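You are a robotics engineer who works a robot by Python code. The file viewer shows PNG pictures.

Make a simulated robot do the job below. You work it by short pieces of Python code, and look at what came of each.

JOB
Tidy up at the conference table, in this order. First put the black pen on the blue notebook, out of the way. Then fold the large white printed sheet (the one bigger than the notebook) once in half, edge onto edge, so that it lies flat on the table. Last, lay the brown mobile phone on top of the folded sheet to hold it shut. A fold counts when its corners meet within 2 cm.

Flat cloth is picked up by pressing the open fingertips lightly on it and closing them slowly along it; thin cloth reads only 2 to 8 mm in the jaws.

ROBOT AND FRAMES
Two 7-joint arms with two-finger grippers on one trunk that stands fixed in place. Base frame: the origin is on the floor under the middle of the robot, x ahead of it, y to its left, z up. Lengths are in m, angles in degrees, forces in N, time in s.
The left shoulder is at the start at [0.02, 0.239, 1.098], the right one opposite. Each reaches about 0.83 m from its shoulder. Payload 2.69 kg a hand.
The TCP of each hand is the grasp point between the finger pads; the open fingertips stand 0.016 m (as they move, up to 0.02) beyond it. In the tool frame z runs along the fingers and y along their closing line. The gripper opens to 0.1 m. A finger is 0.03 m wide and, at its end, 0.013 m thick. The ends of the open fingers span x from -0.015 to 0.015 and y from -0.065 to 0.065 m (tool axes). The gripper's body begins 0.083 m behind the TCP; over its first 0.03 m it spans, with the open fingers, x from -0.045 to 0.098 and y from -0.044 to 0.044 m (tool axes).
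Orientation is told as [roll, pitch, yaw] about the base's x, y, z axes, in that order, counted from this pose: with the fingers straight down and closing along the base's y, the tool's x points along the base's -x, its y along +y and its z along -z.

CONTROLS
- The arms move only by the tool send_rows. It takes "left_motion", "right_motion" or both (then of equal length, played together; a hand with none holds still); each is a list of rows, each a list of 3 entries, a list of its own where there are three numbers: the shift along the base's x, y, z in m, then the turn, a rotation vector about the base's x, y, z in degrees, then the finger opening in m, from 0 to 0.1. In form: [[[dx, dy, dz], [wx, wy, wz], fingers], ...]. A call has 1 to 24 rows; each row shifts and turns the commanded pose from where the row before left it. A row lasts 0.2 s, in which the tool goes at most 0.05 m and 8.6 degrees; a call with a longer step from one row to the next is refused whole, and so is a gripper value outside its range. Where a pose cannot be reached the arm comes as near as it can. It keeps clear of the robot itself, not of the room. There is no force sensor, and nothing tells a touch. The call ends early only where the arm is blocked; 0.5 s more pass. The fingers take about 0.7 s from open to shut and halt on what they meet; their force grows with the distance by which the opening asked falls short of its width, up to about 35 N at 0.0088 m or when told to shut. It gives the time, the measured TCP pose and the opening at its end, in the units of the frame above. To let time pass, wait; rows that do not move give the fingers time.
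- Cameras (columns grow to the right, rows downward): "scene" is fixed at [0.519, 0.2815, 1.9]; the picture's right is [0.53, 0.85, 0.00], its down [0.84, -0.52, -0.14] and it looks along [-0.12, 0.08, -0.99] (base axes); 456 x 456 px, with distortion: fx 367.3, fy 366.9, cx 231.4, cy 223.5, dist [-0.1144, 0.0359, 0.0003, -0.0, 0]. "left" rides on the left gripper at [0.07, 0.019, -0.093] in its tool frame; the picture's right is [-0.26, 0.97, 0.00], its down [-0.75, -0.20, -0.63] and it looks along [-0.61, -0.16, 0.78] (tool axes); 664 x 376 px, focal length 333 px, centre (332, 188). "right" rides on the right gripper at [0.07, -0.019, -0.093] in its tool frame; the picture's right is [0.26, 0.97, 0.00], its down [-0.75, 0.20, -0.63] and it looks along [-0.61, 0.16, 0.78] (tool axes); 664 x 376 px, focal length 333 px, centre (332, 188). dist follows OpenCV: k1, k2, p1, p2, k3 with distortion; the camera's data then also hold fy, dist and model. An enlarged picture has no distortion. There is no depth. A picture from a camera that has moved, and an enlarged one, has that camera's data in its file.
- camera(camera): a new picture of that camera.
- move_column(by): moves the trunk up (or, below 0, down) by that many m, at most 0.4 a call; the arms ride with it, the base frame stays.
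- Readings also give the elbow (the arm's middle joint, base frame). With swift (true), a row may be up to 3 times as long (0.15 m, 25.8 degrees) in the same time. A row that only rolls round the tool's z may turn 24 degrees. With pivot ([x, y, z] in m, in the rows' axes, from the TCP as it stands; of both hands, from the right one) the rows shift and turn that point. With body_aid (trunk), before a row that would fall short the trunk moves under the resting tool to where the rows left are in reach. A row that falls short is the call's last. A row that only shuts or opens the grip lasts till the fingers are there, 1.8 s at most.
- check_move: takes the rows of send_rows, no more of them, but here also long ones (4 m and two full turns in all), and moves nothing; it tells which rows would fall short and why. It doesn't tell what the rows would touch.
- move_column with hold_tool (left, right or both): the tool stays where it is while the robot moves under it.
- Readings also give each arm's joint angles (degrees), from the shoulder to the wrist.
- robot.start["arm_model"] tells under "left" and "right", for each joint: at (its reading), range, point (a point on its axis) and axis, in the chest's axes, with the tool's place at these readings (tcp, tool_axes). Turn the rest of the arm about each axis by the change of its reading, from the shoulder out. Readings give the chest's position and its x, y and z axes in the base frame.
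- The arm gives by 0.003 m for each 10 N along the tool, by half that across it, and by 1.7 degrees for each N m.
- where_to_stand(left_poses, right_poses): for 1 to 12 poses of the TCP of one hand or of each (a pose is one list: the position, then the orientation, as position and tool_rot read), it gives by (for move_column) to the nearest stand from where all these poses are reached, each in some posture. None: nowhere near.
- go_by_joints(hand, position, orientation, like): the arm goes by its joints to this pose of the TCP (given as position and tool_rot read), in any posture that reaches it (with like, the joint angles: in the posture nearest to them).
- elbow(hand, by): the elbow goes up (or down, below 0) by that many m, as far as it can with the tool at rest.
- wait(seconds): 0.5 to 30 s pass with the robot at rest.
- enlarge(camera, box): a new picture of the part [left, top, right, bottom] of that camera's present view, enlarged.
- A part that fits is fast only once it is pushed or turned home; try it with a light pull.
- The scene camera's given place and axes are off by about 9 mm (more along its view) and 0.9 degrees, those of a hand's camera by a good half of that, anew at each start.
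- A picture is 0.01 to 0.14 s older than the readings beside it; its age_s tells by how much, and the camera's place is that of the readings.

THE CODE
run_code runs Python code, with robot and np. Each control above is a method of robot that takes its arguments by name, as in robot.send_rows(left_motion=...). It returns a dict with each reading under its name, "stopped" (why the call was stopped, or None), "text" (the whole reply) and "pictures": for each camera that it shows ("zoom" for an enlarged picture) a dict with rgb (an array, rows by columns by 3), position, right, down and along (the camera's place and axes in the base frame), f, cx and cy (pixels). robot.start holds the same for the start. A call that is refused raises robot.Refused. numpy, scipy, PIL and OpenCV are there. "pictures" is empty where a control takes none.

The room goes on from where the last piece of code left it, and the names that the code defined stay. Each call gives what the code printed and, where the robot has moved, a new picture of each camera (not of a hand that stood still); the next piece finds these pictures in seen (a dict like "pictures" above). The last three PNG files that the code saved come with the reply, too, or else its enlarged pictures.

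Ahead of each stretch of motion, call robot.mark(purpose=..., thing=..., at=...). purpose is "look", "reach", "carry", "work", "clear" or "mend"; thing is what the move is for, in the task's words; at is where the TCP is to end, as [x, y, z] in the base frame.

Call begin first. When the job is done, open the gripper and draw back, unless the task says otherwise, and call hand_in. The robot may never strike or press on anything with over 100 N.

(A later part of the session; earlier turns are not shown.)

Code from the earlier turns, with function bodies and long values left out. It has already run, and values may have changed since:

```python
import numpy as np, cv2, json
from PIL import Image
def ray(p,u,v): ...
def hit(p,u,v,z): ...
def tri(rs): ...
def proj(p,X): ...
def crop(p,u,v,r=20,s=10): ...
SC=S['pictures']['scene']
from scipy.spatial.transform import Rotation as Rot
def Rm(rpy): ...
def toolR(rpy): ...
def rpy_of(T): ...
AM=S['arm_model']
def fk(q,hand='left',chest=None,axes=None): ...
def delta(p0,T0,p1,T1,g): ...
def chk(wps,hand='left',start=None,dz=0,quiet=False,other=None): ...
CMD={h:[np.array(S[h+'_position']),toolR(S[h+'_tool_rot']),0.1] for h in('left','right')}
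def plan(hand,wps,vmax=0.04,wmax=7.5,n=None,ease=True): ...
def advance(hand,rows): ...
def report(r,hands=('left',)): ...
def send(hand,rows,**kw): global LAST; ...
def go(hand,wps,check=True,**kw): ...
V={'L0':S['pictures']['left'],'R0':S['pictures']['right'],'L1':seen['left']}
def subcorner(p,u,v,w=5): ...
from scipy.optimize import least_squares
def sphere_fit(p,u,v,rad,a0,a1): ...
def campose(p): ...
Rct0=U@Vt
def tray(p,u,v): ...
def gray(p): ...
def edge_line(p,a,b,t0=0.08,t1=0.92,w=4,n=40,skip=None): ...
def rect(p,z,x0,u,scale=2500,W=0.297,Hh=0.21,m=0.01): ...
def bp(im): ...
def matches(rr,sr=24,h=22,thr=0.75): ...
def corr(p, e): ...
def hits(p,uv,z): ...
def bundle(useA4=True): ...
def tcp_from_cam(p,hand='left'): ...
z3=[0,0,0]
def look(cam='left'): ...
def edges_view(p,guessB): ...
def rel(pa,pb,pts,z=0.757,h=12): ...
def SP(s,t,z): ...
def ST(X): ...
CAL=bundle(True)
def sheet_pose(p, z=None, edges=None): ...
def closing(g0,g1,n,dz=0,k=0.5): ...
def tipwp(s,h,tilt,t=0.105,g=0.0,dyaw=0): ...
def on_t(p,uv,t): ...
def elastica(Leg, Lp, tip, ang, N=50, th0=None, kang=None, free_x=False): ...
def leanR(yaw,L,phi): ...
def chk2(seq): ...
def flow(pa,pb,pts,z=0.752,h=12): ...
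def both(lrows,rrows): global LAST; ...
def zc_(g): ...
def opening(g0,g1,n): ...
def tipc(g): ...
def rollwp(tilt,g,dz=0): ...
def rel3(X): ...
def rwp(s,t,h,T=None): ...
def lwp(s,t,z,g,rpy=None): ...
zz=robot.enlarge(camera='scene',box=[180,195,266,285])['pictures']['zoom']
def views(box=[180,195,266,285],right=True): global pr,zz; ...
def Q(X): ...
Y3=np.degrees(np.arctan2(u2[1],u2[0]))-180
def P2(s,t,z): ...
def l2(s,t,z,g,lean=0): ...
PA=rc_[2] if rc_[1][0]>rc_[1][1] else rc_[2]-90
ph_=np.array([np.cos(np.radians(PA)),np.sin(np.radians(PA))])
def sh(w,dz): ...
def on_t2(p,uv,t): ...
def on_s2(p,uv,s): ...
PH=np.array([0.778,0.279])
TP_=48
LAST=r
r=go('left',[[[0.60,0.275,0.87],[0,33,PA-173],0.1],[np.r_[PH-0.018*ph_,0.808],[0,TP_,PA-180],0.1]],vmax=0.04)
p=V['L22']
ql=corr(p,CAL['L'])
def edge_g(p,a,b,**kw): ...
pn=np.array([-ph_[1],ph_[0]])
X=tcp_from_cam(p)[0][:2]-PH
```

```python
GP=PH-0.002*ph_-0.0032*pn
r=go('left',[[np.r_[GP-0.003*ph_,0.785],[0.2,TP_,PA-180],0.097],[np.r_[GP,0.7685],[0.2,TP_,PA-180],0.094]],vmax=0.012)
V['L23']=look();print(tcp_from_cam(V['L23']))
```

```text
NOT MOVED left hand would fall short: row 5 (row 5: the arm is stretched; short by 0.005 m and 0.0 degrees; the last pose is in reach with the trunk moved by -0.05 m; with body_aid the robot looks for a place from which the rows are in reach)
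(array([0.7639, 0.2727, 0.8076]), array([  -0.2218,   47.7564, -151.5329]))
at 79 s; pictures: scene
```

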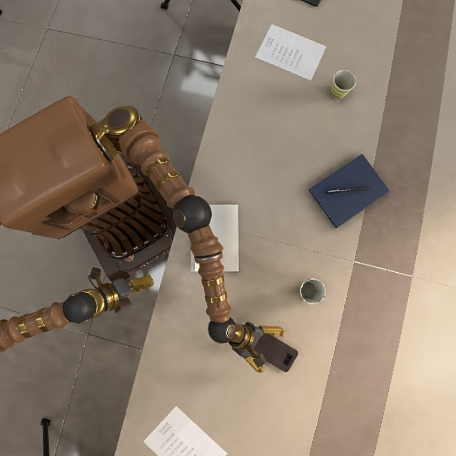

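```python
for t in (50,52,54):
  for off in (0.002,0.005):
    GP=PH-off*ph_-0.0032*pn
    rows=plan('left',[[np.r_[GP-0.003*ph_,0.785],[0.2,t,PA-180],0.097],[np.r_[GP,0.765],[0.2,t,PA-180],0.094]],vmax=0.012)
    print(t,off,robot.check_move(left_motion=rows)['text'][:120])
```

```text
50 0.002 every row is in reach
50 0.005 every row is in reach
52 0.002 every row is in reach
52 0.005 every row is in reach
54 0.002 every row is in reach
54 0.005 every row is in reach
at 79 s; pictures: scene
```

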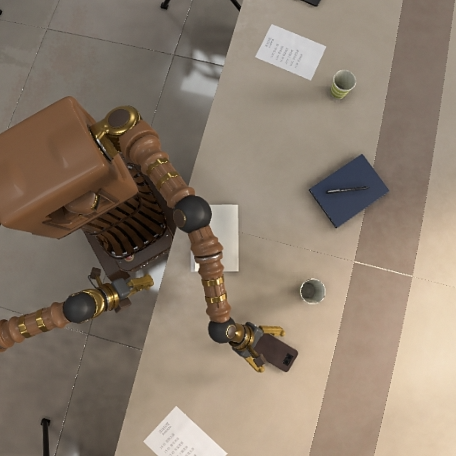

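```python
TP_=51;GP=PH-0.003*ph_-0.0032*pn
r=go('left',[[np.r_[GP-0.003*ph_,0.785],[0.2,TP_,PA-180],0.097],[np.r_[GP,0.768],[0.2,TP_,PA-180],0.094]],vmax=0.012)
V['L23']=look();print(tcp_from_cam(V['L23']))
```

```text
left t 80.3 stop None pos [0.776, 0.2758, 0.7694] rot [-0.1, 50.3, -151.6] gap 0.0948 | cmd [0.7769 0.2748 0.768 ] [   0.2   51.  -151.5] err mm [-0.9  1.   1.4]
   q [100.9, 8.1, 38.9, 38.4, -95.0, -43.8, -103.8] elbow [0.3379, 0.2668, 0.9869] chest [0.0158, 0.0004, 0.9458]
(array([0.7776, 0.2769, 0.771 ]), array([  -0.2114,   50.4156, -151.8093]))
at 80 s; pictures: scene, left
```

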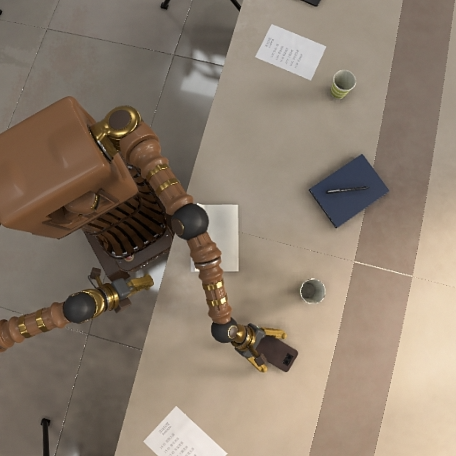

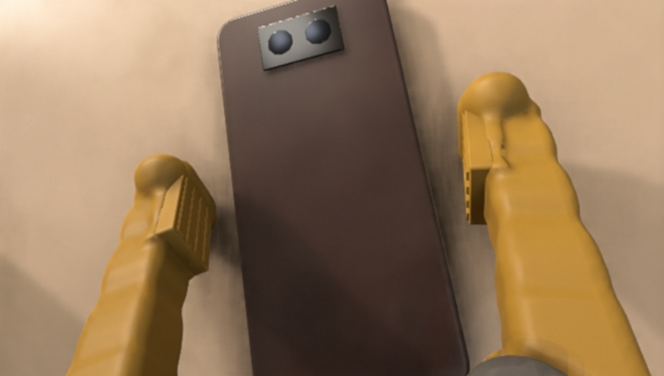

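```python
r=send('left',[[z3,z3,0.087],[z3,z3,0.079],[z3,z3,0.072],[z3,z3,0.062],[z3,z3,0.062]])
V['L24']=look();print(tcp_from_cam(V['L24']))
```

```text
left t 82.4 stop None pos [0.7767, 0.2736, 0.7712] rot [0.1, 50.6, -151.4] gap 0.074 | cmd [0.7769 0.2748 0.768 ] [   0.2   51.  -151.5] err mm [-0.2 -1.2  3.2]
   q [101.0, 7.8, 38.6, 38.4, -95.1, -43.8, -103.3] elbow [0.34, 0.2621, 0.987] chest [0.0157, -0.0, 0.9458]
(array([0.7767, 0.2753, 0.7713]), array([   0.0785,   50.5975, -151.5487]))
at 82 s; pictures: scene, left
```

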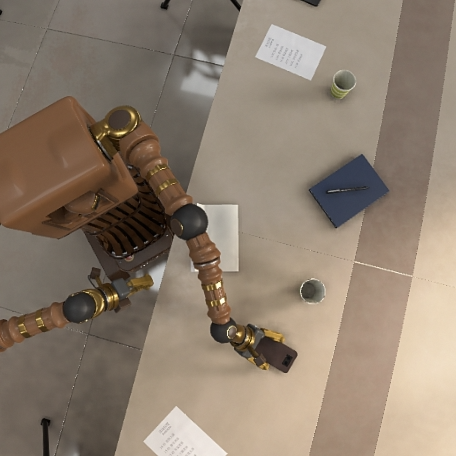

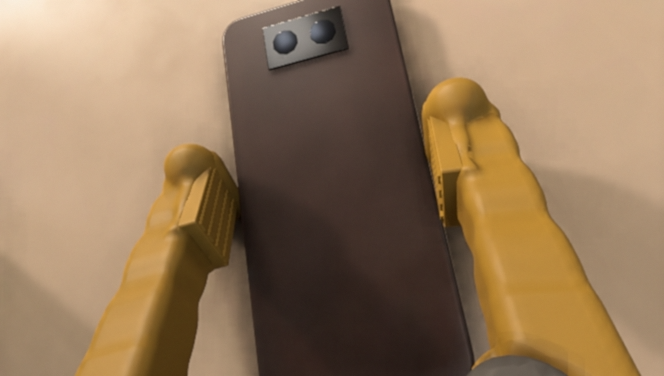

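```python
robot.mark(purpose='carry',thing='brown mobile phone',at=list(P2(0.05,0.105,0.773)))
r=go('left',[[np.r_[GP-0.002*ph_,0.782],[0.2,TP_,PA-180],0.062],[np.r_[GP-0.014*ph_,0.806],[0.2,TP_,PA-180],0.062]],vmax=0.011)
V['L25']=look();print(tcp_from_cam(V['L25']))
Image.fromarray(np.vstack([V['L24']['rgb'],V['L25']['rgb']])).save('c.png')
```

```text
left t 84.0 stop None pos [0.7643, 0.271, 0.8051] rot [-0.1, 50.5, -151.5] gap 0.074 | cmd [0.7646 0.2681 0.806 ] [   0.2   51.  -151.5] err mm [-0.3  2.9 -0.9]
   q [107.0, 10.8, 40.4, 47.9, -98.6, -47.3, -99.6] elbow [0.3339, 0.2794, 1.0222] chest [0.0166, 0.0002, 0.9495]
(array([0.7647, 0.2705, 0.8044]), array([  -0.1005,   50.5079, -151.5049]))
at 84 s; pictures: scene, left, c.png
```

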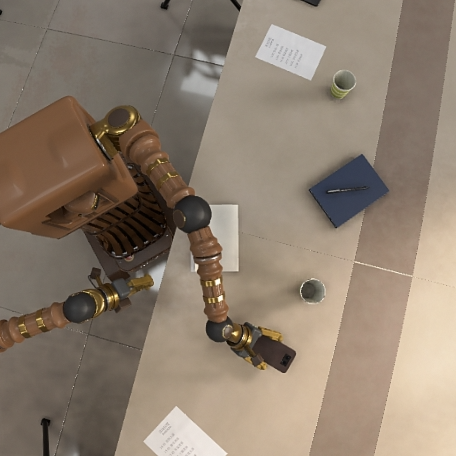

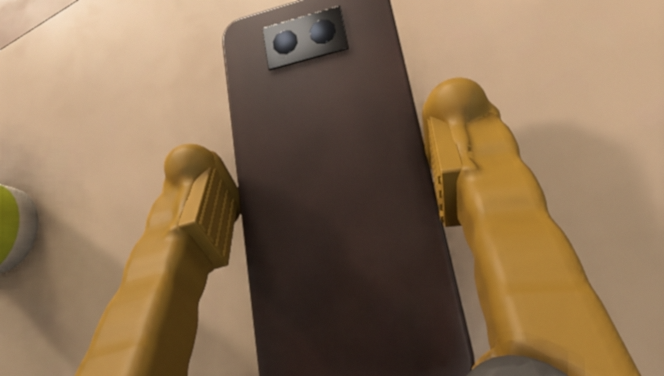

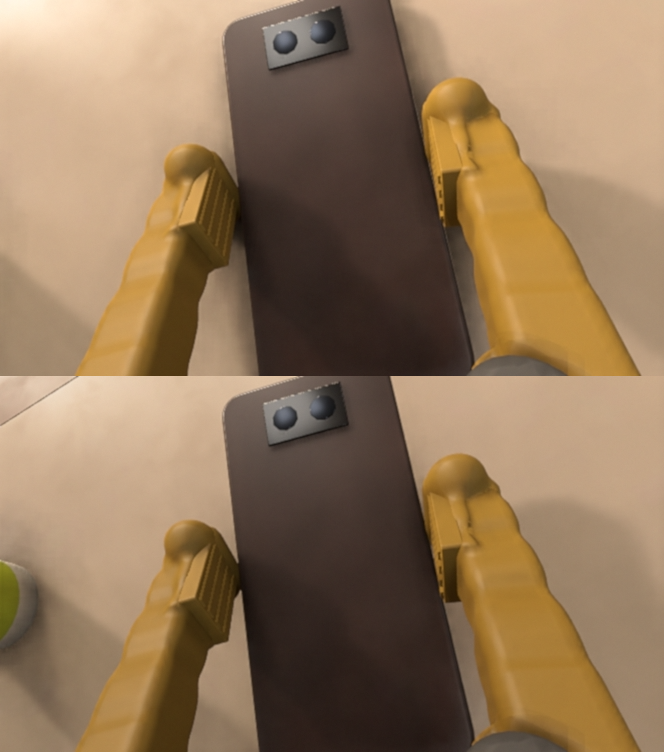

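```python
YP=Y3-90
def pw(s,h,t=0.102,g=0.062): return [P2(s,t,0.772+h),[0.2,TP_,YP],g]
print(chk2([{'left':w} for w in [[[0.6,0.27,0.84],[0.2,TP_,-172],0.062],pw(0.06,0.055),pw(0.044,-0.002),pw(0.044,0.04,0.102,0.095),[P2(0.09,0.10,0.88),[0.2,30,YP+10],0.095]]]))
r=go('left',[[[0.72,0.268,0.826],[0.2,TP_,-155],0.062],[[0.56,0.275,0.842],[0.2,TP_,-180],0.062],pw(0.085,0.062,0.11),pw(0.06,0.05)],vmax=0.03,wmax=5)
views(right=True)
if r: print(Q(r['left_position']),Q(tcp_from_cam(look())[0]))
```

```text
every row is in reach
left t 87.8 stop None pos [0.3872, 0.2971, 0.8221] rot [0.0, 50.7, 150.7] gap 0.074 | cmd [0.3873 0.2955 0.822 ] [  0.2  51.  150.7] err mm [-0.1  1.6  0.1]
   q [155.9, 107.3, 34.6, 143.5, -106.5, -58.5, -163.0] elbow [0.01, 0.5547, 0.8657] chest [0.0159, 0.0003, 0.946]
[0.0614 0.1011 0.0681] [0.0616 0.1019 0.0681]
at 88 s; pictures: scene, left, c.png, r.png
```

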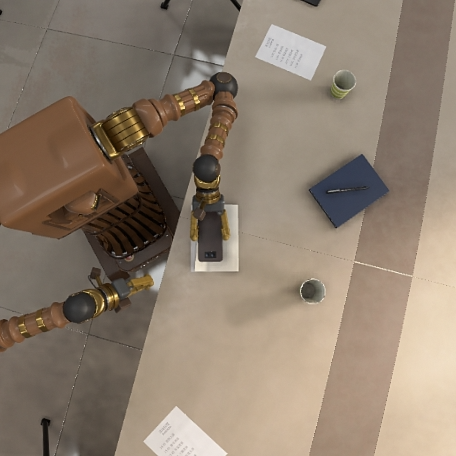

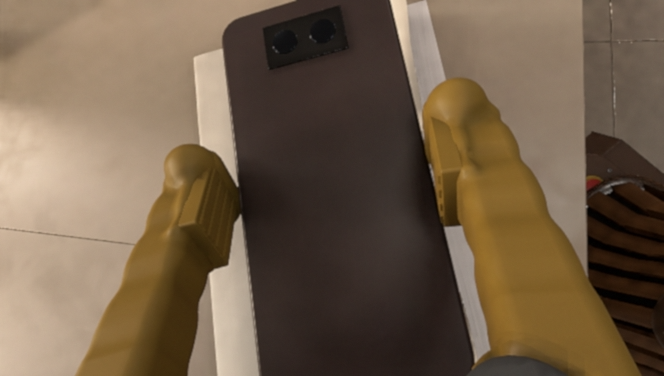

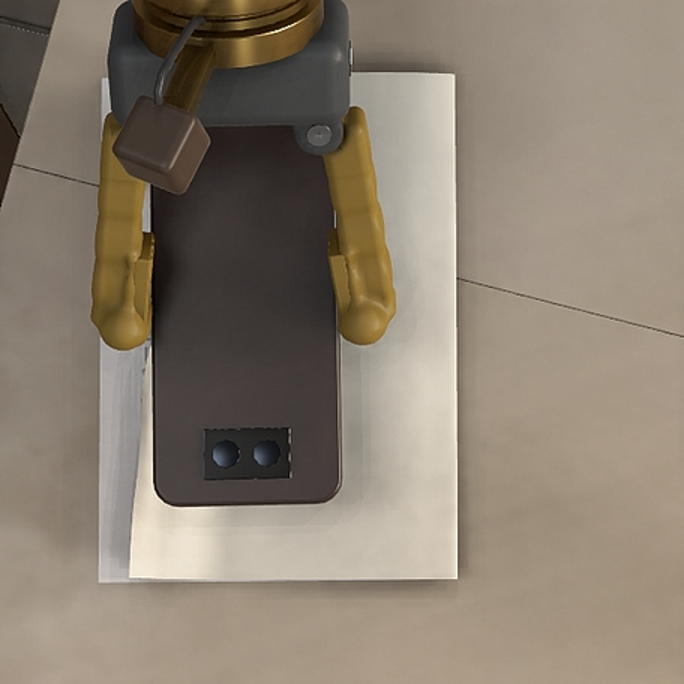

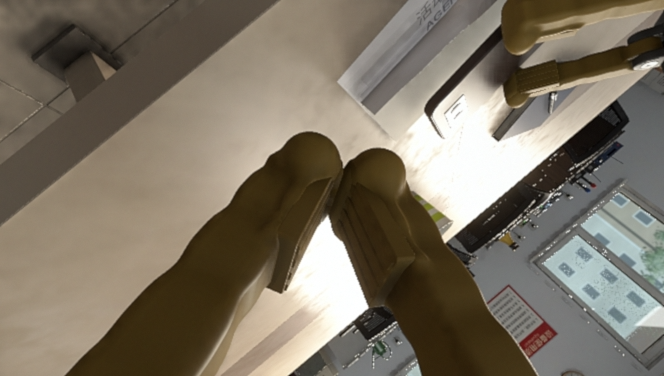

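```python
q0=np.array(LAST['left_joint angles']);ch=np.array(LAST['chest position']);ax_=LAST['chest axes']
pf,Tf,pts,_=fk(q0,'left',ch,ax_);print(pf-np.array(LAST['left_position']),pts[3]-np.array(LAST['left_elbow']),pts[1],pts[5])
dP=np.array(LAST['left_position'])-pf;dR=toolR(LAST['left_tool_rot'])@Tf.T;dE=np.array(LAST['left_elbow'])-pts[3]
rng=np.array(AM['left']['range'])
def ik(pos,T,ez,dz=0,q=q0):
    def res(q):
        p,Tq,pts,_=fk(q,'left',ch+[0,0,dz],ax_);return np.r_[(p+dP-pos)*100,Rot.from_matrix(dR@Tq@T.T).as_rotvec()*20,(pts[3,2]+dE[2]-ez)*30]
    o=least_squares(res,q);return o.x,np.abs(o.fun).max(),fk(o.x,'left',ch+[0,0,dz],ax_)[2][3]+dE
w=pw(0.044,0)
for dz in (0,0.06,0.12):
    for ez in (0.80,0.83,0.86,0.90,0.94,0.98,1.04):
        q,e,el=ik(w[0],toolR(w[1]),ez,dz);print(dz,ez,q.round(0),round(e,3),el.round(3),'OK' if ((q>=rng[:,0])&(q<=rng[:,1])).all() else 'limit')
```

```text
[-0.0175 -0.0005  0.0063] [-0.0032 -0.0029 -0.0021] [0.0171 0.2391 0.9464] [0.2289 0.3741 0.9558]
0 0.8 [ 162.  119.   21.  146. -118.  -62. -167.] 0.0 [-0.     0.529  0.8  ] limit
0 0.83 [ 156.  113.   23.  146. -118.  -56. -163.] 0.0 [-0.002  0.542  0.83 ] limit
0 0.86 [ 149.  108.   28.  146. -119.  -51. -159.] 0.0 [-0.002  0.553  0.86 ] limit
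0 0.9 [ 133.  102.   40.  146. -121.  -44. -154.] 0.0 [0.001 0.561 0.9  ] limit
0 0.94 [  94.   98.   75.  146. -125.  -37. -147.] 0.0 [0.007 0.565 0.94 ] limit
0 0.98 [  41.   99.  125.  146. -131.  -31. -138.] 0.0 [0.016 0.564 0.98 ] limit
0 1.04 [   7.  108.  153.  146. -147.  -22. -117.] 0.0 [0.035 0.552 1.04 ] limit
0.06 0.8 [ 160.  132.   16.  142. -125.  -62. -178.] 0.0 [-0.027  0.485  0.8  ] limit
0.06 0.83 [ 157.  126.   15.  142. -126.  -56. -173.] 0.0 [-0.025  0.508  0.83 ] limit
0.06 0.86 [ 154.  119.   14.  142. -128.  -51. -168.] 0.0 [-0.021  0.527  0.86 ] OK
0.06 0.9 [ 149.  111.   15.  142. -131.  -44. -160.] 0.0 [-0.012  0.545  0.9  ] OK
0.06 0.94 [ 141.  103.   19.  142. -136.  -37. -151.] 0.0 [0.    0.558 0.94 ] OK
0.06 0.98 [ 118.   96.   38.  142. -143.  -32. -140.] 0.0 [0.016 0.564 0.98 ] OK
0.06 1.04 [  -1.   98.  151.  142. -162.  -25. -115.] 0.0 [0.047 0.563 1.04 ] limit
0.12 0.8 [ 159.  150.   15.  136. -130.  -65. -196.] 0.0 [-0.051  0.408  0.8  ] limit
0.12 0.83 [ 157.  141.   12.  136. -130.  -58. -189.] 0.0 [-0.052  0.449  0.83 ] limit
0.12 0.86 [ 155.  133.    9.  136. -131.  -51. -182.] 0.0 [-0.047  0.48   0.86 ] limit
0.12 0.9 [ 153.  123.    6.  136. -135.  -43. -172.] 0.0 [-0.034  0.513  0.9  ] limit
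0.12 0.94 [ 151.  114.    2.  136. -140.  -36. -161.] 0.0 [-0.016  0.537  0.94 ] OK
0.12 0.98 [ 151.  105.   -3.  136. -149.  -31. -147.] 0.0 [0.006 0.553 0.98 ] OK
0.12 1.04 [ 199.   92.  -57.  136. -171.  -26. -117.] 0.0 [0.047 0.563 1.04 ] limit
at 88 s; pictures: none, as the robot has not moved
```

```python
r=robot.move_column(by=0.08,hold_tool='left');LAST=r;CMD['right'][0]=CMD['right'][0]+[0,0,0.08];report(r,('left','right'))
print(Q(r['left_position']))
```

```text
left t 89.8 stop None pos [0.3876, 0.2964, 0.8208] rot [-0.1, 50.7, 150.6] gap 0.074 | cmd [0.3873 0.2955 0.822 ] [  0.2  51.  150.7] err mm [ 0.3  0.9 -1.2]
   q [148.7, 111.5, 23.9, 141.6, -120.4, -48.2, -165.7] elbow [-0.0131, 0.5429, 0.9198] chest [0.0177, -0.0009, 1.026]
right t 89.8 stop None pos [0.4203, 0.0693, 0.95] rot [39.7, -6.4, 2.9] gap 0.0 | cmd [0.425 0.07  0.95 ] [39.6 -6.4  2.7] err mm [-4.7 -0.7 -0. ]
   q [108.2, 25.2, 84.3, 105.9, 110.6, 47.7, -107.7] elbow [0.3084, -0.3481, 1.1194] chest [0.0177, -0.0009, 1.026]
[0.061  0.1018 0.0668]
at 90 s; pictures: scene, right
```

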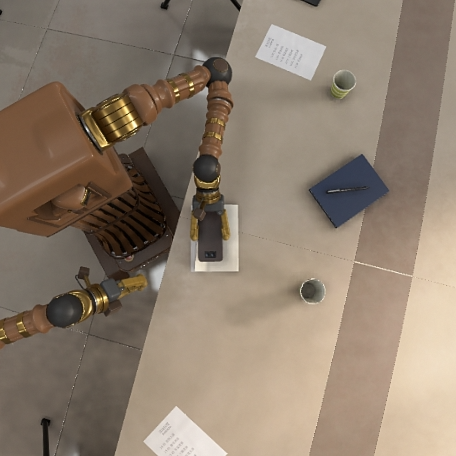

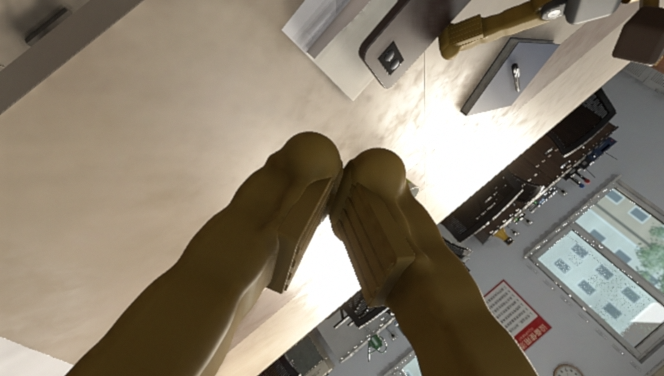

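```python
r=go('left',[pw(0.056,0.037),pw(0.049,0.026),pw(0.045,0.015)],vmax=0.007)
views(right=True)
if r: print(Q(r['left_position']),Q(tcp_from_cam(look())[0]))
hr=robot.enlarge(camera='right',box=[265,0,465,113])['pictures']['zoom'];Image.fromarray(hr['rgb']).save('r.png')
```

```text
left t 91.5 stop None pos [0.3788, 0.2853, 0.7855] rot [-0.1, 50.7, 150.7] gap 0.074 | cmd [0.3799 0.2824 0.787 ] [  0.2  51.  150.7] err mm [-1.1  2.9 -1.5]
   q [142.3, 105.2, 17.0, 141.2, -135.2, -37.7, -153.8] elbow [-0.0057, 0.5524, 0.9502] chest [0.0175, 0.0008, 1.0297]
[0.047  0.0996 0.0315] [0.0466 0.1005 0.0325]
at 92 s; pictures: scene, left, c.png, r.png
```

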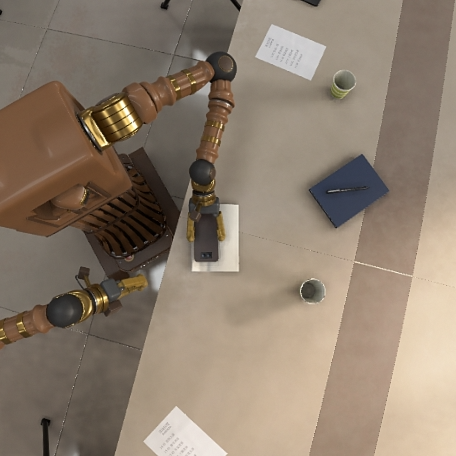

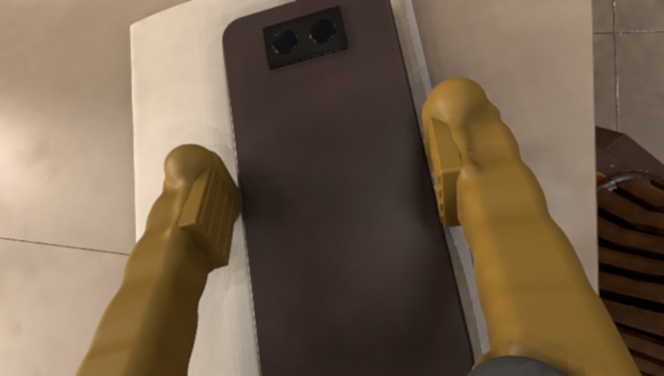

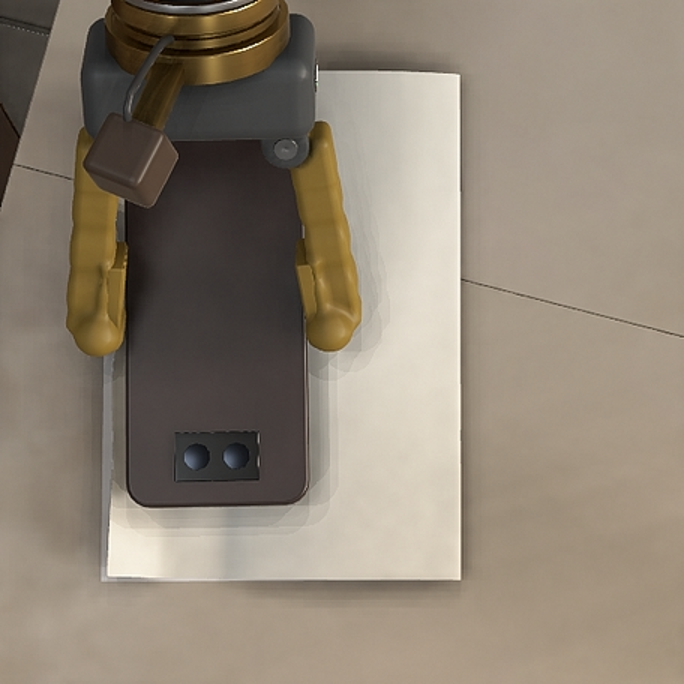

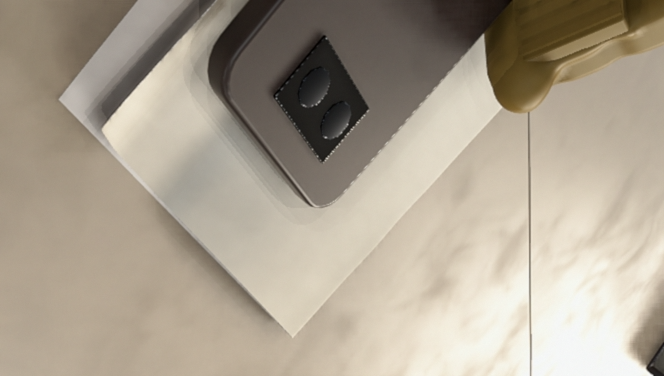

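```python
r=go('left',[pw(0.0435,0.006),pw(0.043,0.0)],vmax=0.006)
views(right=False)
if r: print(Q(r['left_position']),Q(tcp_from_cam(look())[0]))
hr=robot.enlarge(camera='right',box=[265,0,465,113])['pictures']['zoom'];Image.fromarray(hr['rgb']).save('r.png')
```

```text
left t 92.8 stop None pos [0.379, 0.2829, 0.7716] rot [-0.2, 50.8, 150.6] gap 0.074 | cmd [0.3789 0.2806 0.772 ] [  0.2  51.  150.7] err mm [ 0.1  2.3 -0.4]
   q [145.1, 104.2, 10.6, 140.0, -140.2, -35.4, -150.5] elbow [0.0014, 0.5504, 0.9529] chest [0.0174, 0.0007, 1.0298]
[0.045  0.1009 0.0176] [0.0459 0.1021 0.0182]
at 93 s; pictures: scene, left, c.png, r.png
```

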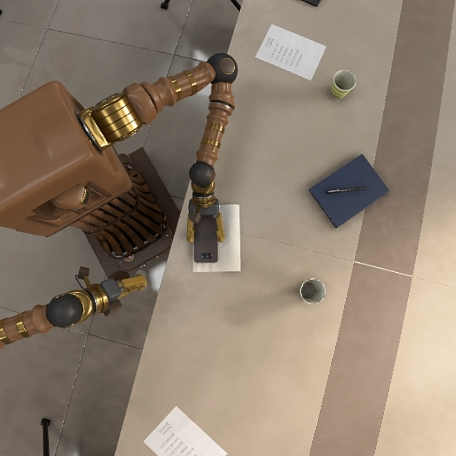

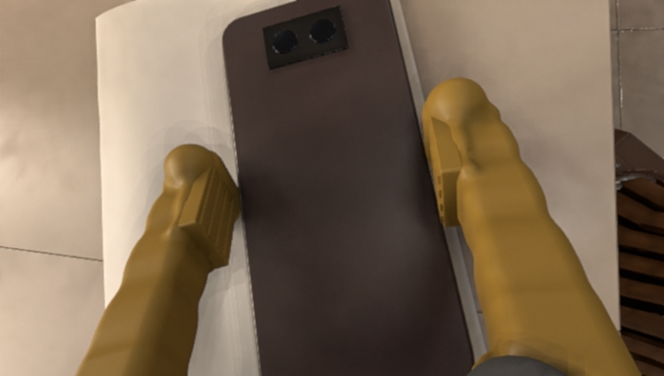

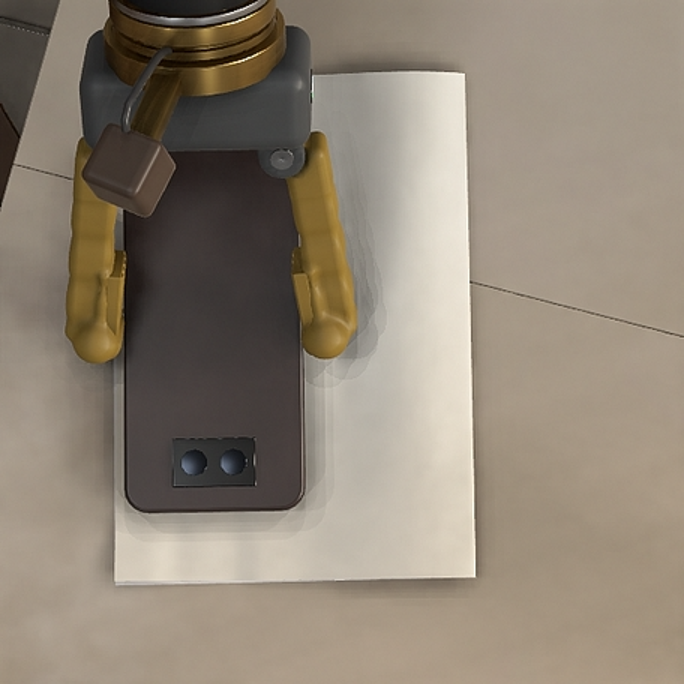

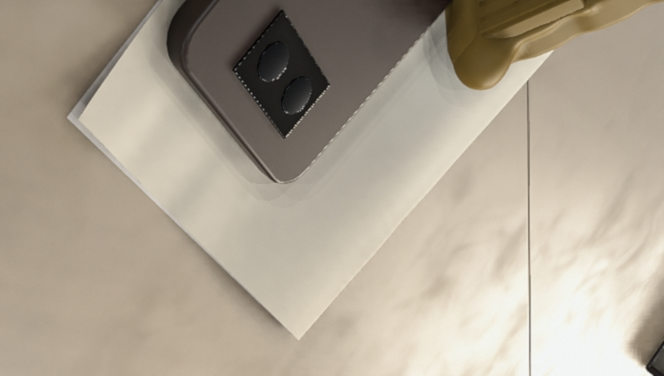

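```python
end=[P2(0.085,0.05,0.93),[0,22,YP+8],0.1]
print(chk2([{'left':w} for w in [pw(0.043,0.003,g=0.094),pw(0.044,0.03,0.101,0.096),[P2(0.06,0.085,0.86),[0,38,YP+3],0.1],end]]))
```

```text
every row is in reach
at 93 s; pictures: scene
```

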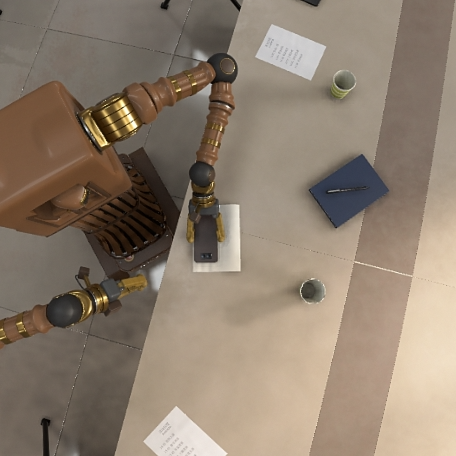

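```python
end=[P2(0.09,0.04,0.93),[0,22,YP+8],0.1]
T=toolR(end[1]);Rc=T@Rct0;pc_=dict(position=end[0]+T@np.array([0.07,0.019,-0.093]),right=Rc[:,0],down=Rc[:,1],along=Rc[:,2],f=332.8,cx=332,cy=188)
print([proj(pc_,P2(s,t,0.754)).round() for s,t in ((0.005,0),(0.005,0.21),(0.15,0),(0.15,0.21))])
robot.mark(purpose='clear',thing='brown mobile phone',at=list(end[0]))
r=send('left',[[z3,z3,0.073],[[0,0,0.001],z3,0.079],[[0,0,0.002],z3,0.087],[[0,0,0.002],z3,0.094]])
r=go('left',[pw(0.044,0.03,0.101,0.096),[P2(0.06,0.085,0.86),[0,38,YP+3],0.1],end],vmax=0.025)
views(right=False)
hr=robot.enlarge(camera='right',box=[265,0,465,113])['pictures']['zoom'];Image.fromarray(hr['rgb']).save('r.png')
```

```text
[array([454., 161.]), array([ 456., -142.]), array([290., 173.]), array([ 250., -105.])]
left t 94.2 stop None pos [0.3781, 0.282, 0.7781] rot [0.0, 50.7, 150.8] gap 0.0934 | cmd [0.3789 0.2806 0.777 ] [  0.2  51.  150.7] err mm [-0.8  1.4  1.1]
   q [144.1, 104.2, 12.6, 140.7, -139.0, -36.3, -150.8] elbow [-0.0017, 0.5518, 0.9574] chest [0.0174, 0.0007, 1.0297]
left t 96.6 stop None pos [0.3483, 0.3526, 0.9308] rot [0.0, 21.9, 158.5] gap 0.0992 | cmd [0.3479 0.352  0.93  ] [  0.   22.  158.7] err mm [0.4 0.6 0.8]
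   q [156.2, 93.0, 46.8, 135.0, -84.7, -87.2, -157.2] elbow [0.0401, 0.5609, 1.0258] chest [0.0175, 0.0007, 1.0297]
at 97 s; pictures: scene, left, c.png, r.png
```

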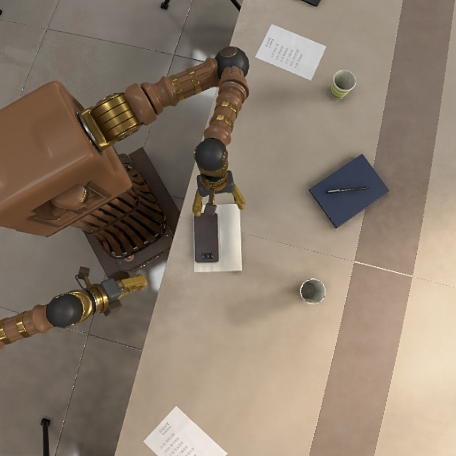

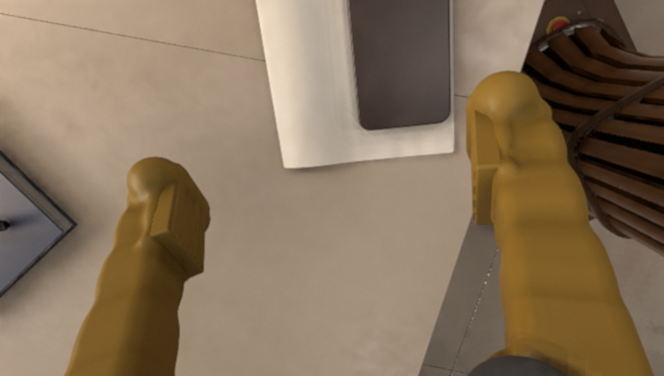

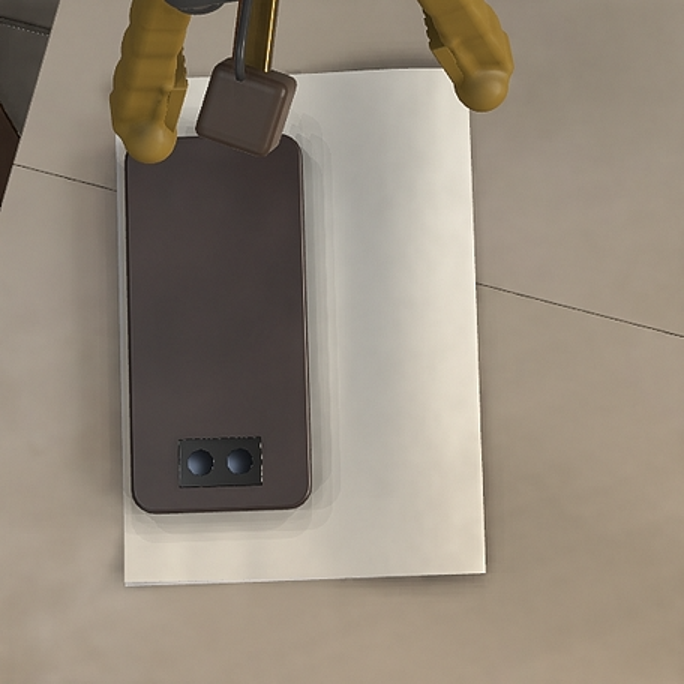

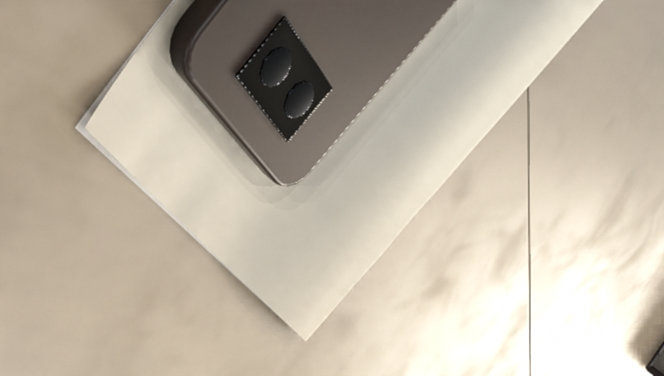

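```python
hl=robot.enlarge(camera='left',box=[265,85,475,203])['pictures']['zoom'];Image.fromarray(hl['rgb']).resize((1328,752),Image.BICUBIC).save('d.png')
h2=robot.enlarge(camera='left',box=[405,120,475,170])['pictures']['zoom'];Image.fromarray(h2['rgb']).save('e.png')
sc=look('scene')
Image.fromarray(np.hstack([cv2.resize(x['rgb'],None,fx=1.6,fy=1.6,interpolation=cv2.INTER_CUBIC) for x in (SC,sc)])).save('c.png')
ql=corr(hl,CAL['L']);qs=corr(zz,CAL['Z'])
print('C, D',[Q(x) for x in hits(qs,[(125/1.5,583/1.5),(125/1.5,587/1.5),(486/1.5,573/1.5)],CAL['z']+0.003)])
qr=corr(hr,CAL['R']);a_,b_=ray(qr,86,128),ray(qr,75,127);print('C-D apart in the right camera, m',np.linalg.norm(a_[1]-b_[1])*np.linalg.norm(P2(0.01,0.21,0.754)-a_[0]))
```

```text
C, D [array([0.0091, 0.212 , 0.003 ]), array([0.0091, 0.2137, 0.003 ]), array([0.1565, 0.2108, 0.003 ])]
C-D apart in the right camera, m 0.002932315692619802
at 97 s; pictures: d.png, e.png, c.png
```

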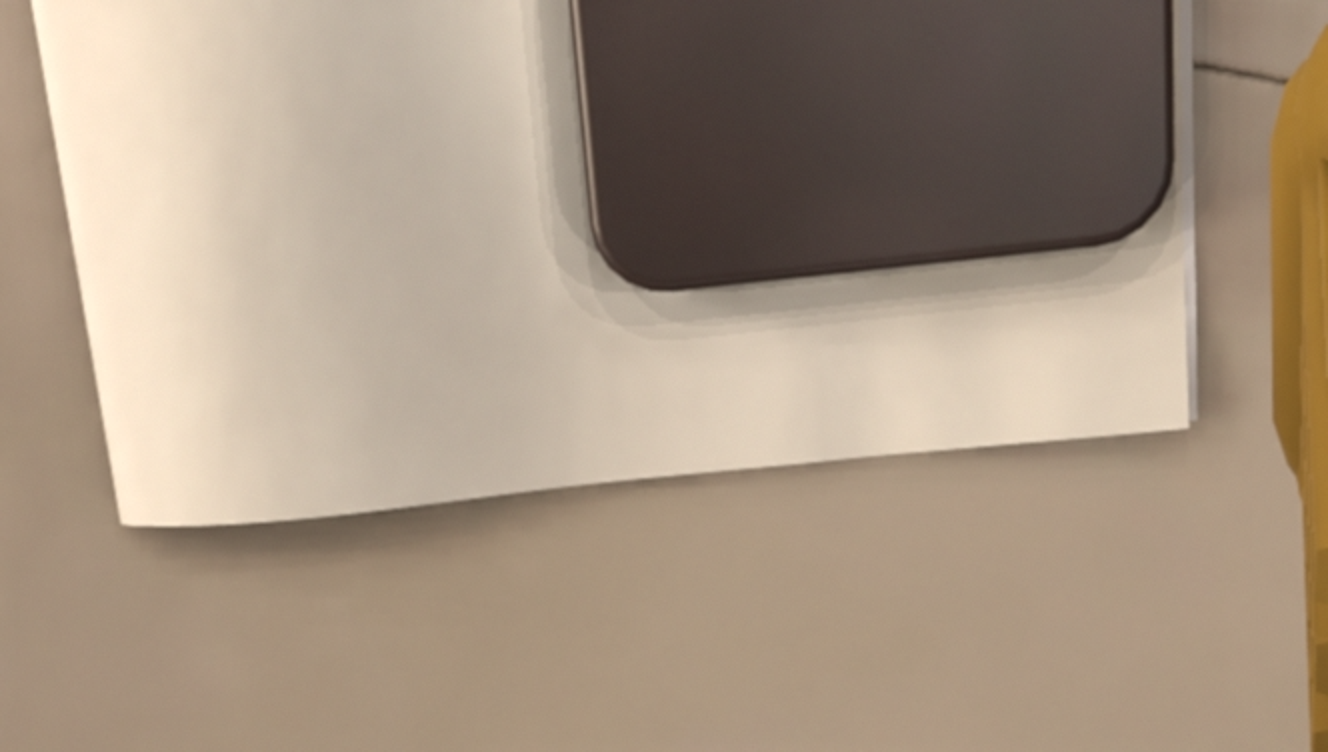

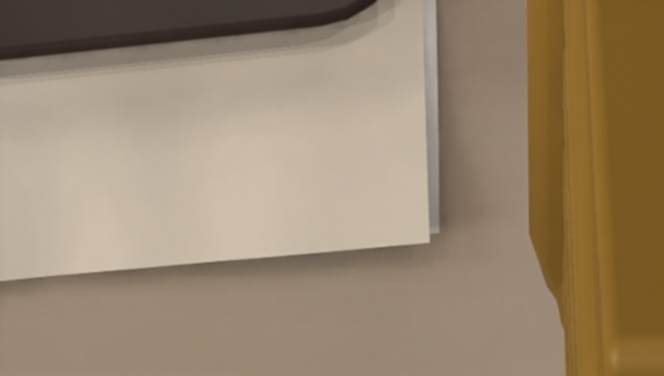

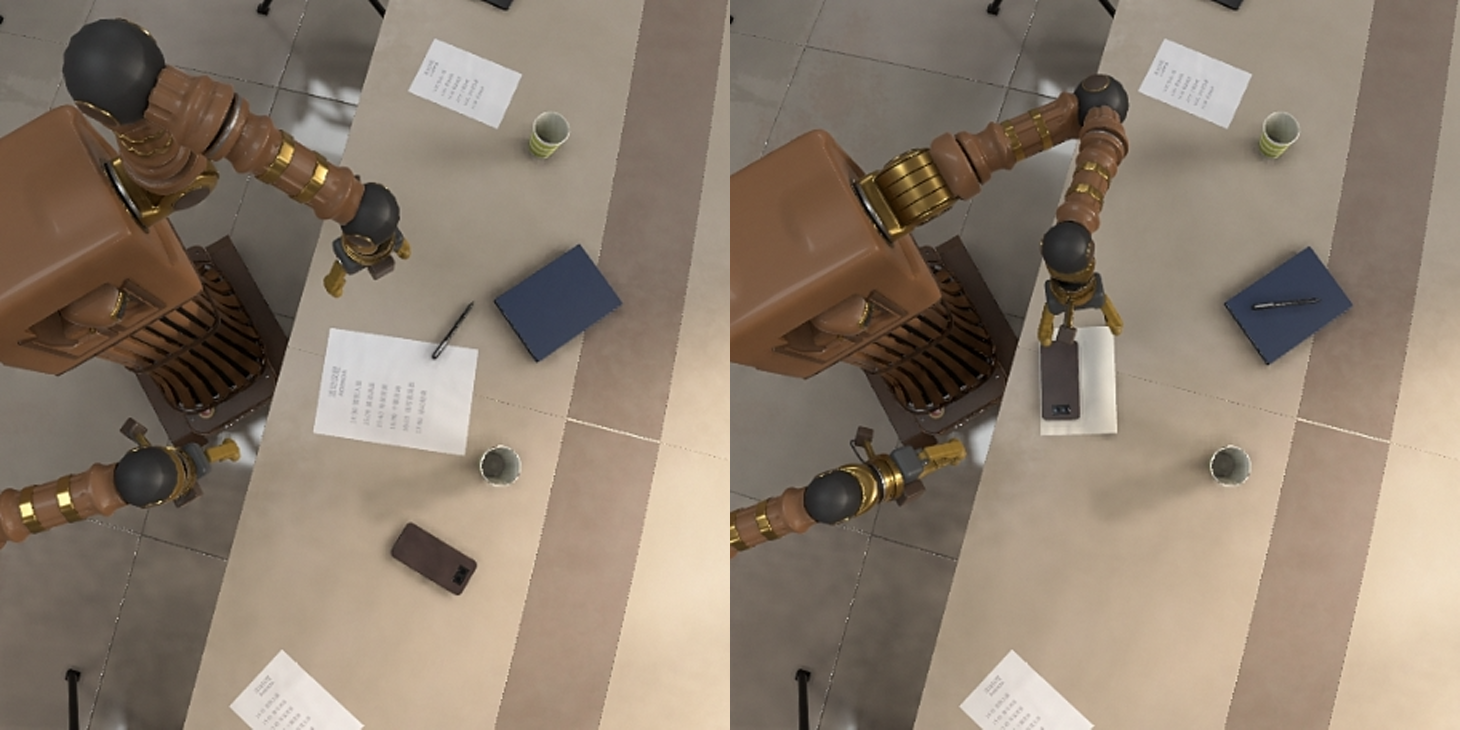

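```python
robot.mark(purpose='clear',thing='large white printed sheet',at=list(map(float,CMD['right'][0])))
r=send('right',[[z3,z3,0.1]])
views(box=[180,135,400,290],right=False)
```

```text
right t 97.5 stop None pos [0.4204, 0.069, 0.9498] rot [39.4, -6.4, 2.8] gap 0.1 | cmd [0.425 0.07  0.95 ] [39.6 -6.4  2.7] err mm [-4.6 -1.  -0.2]
   q [108.1, 25.2, 83.9, 106.2, 109.9, 47.4, -107.4] elbow [0.3108, -0.349, 1.1211] chest [0.0175, 0.0008, 1.0297]
at 98 s; pictures: scene, right, c.png
```

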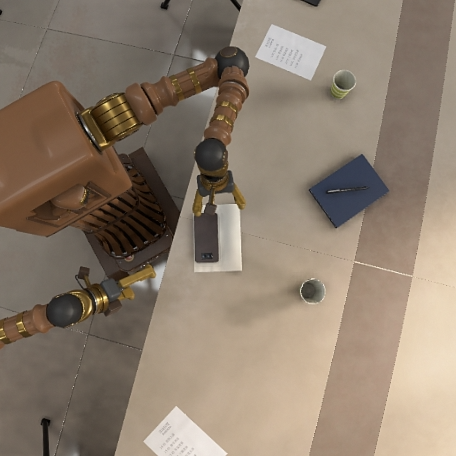

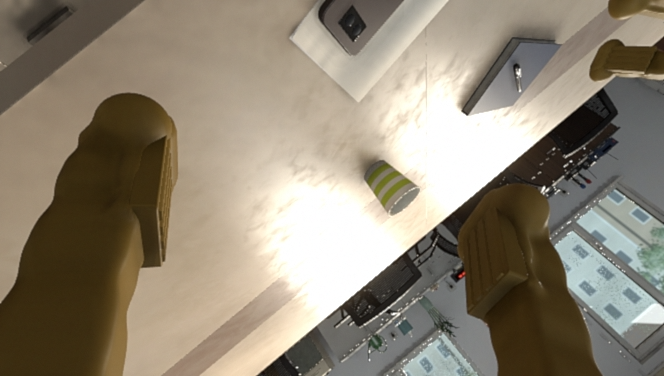

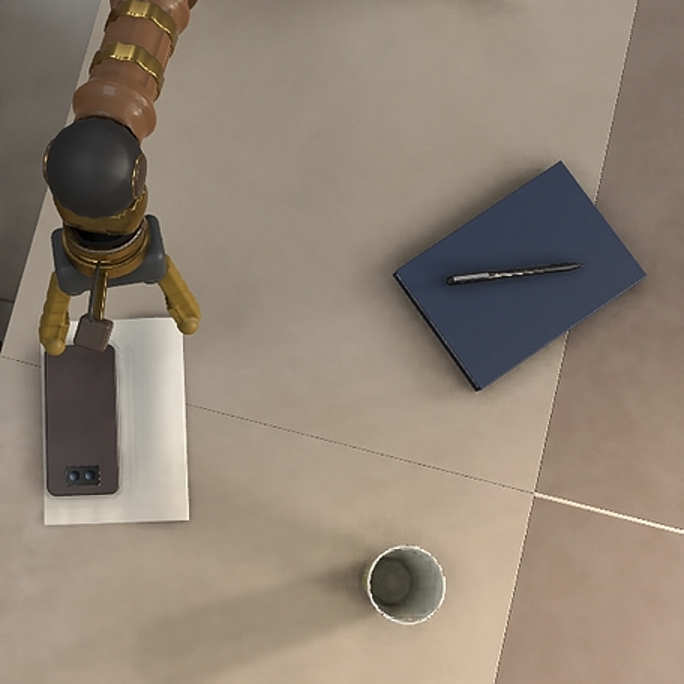

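Request:
hand_in()

```text
Handed in.
```

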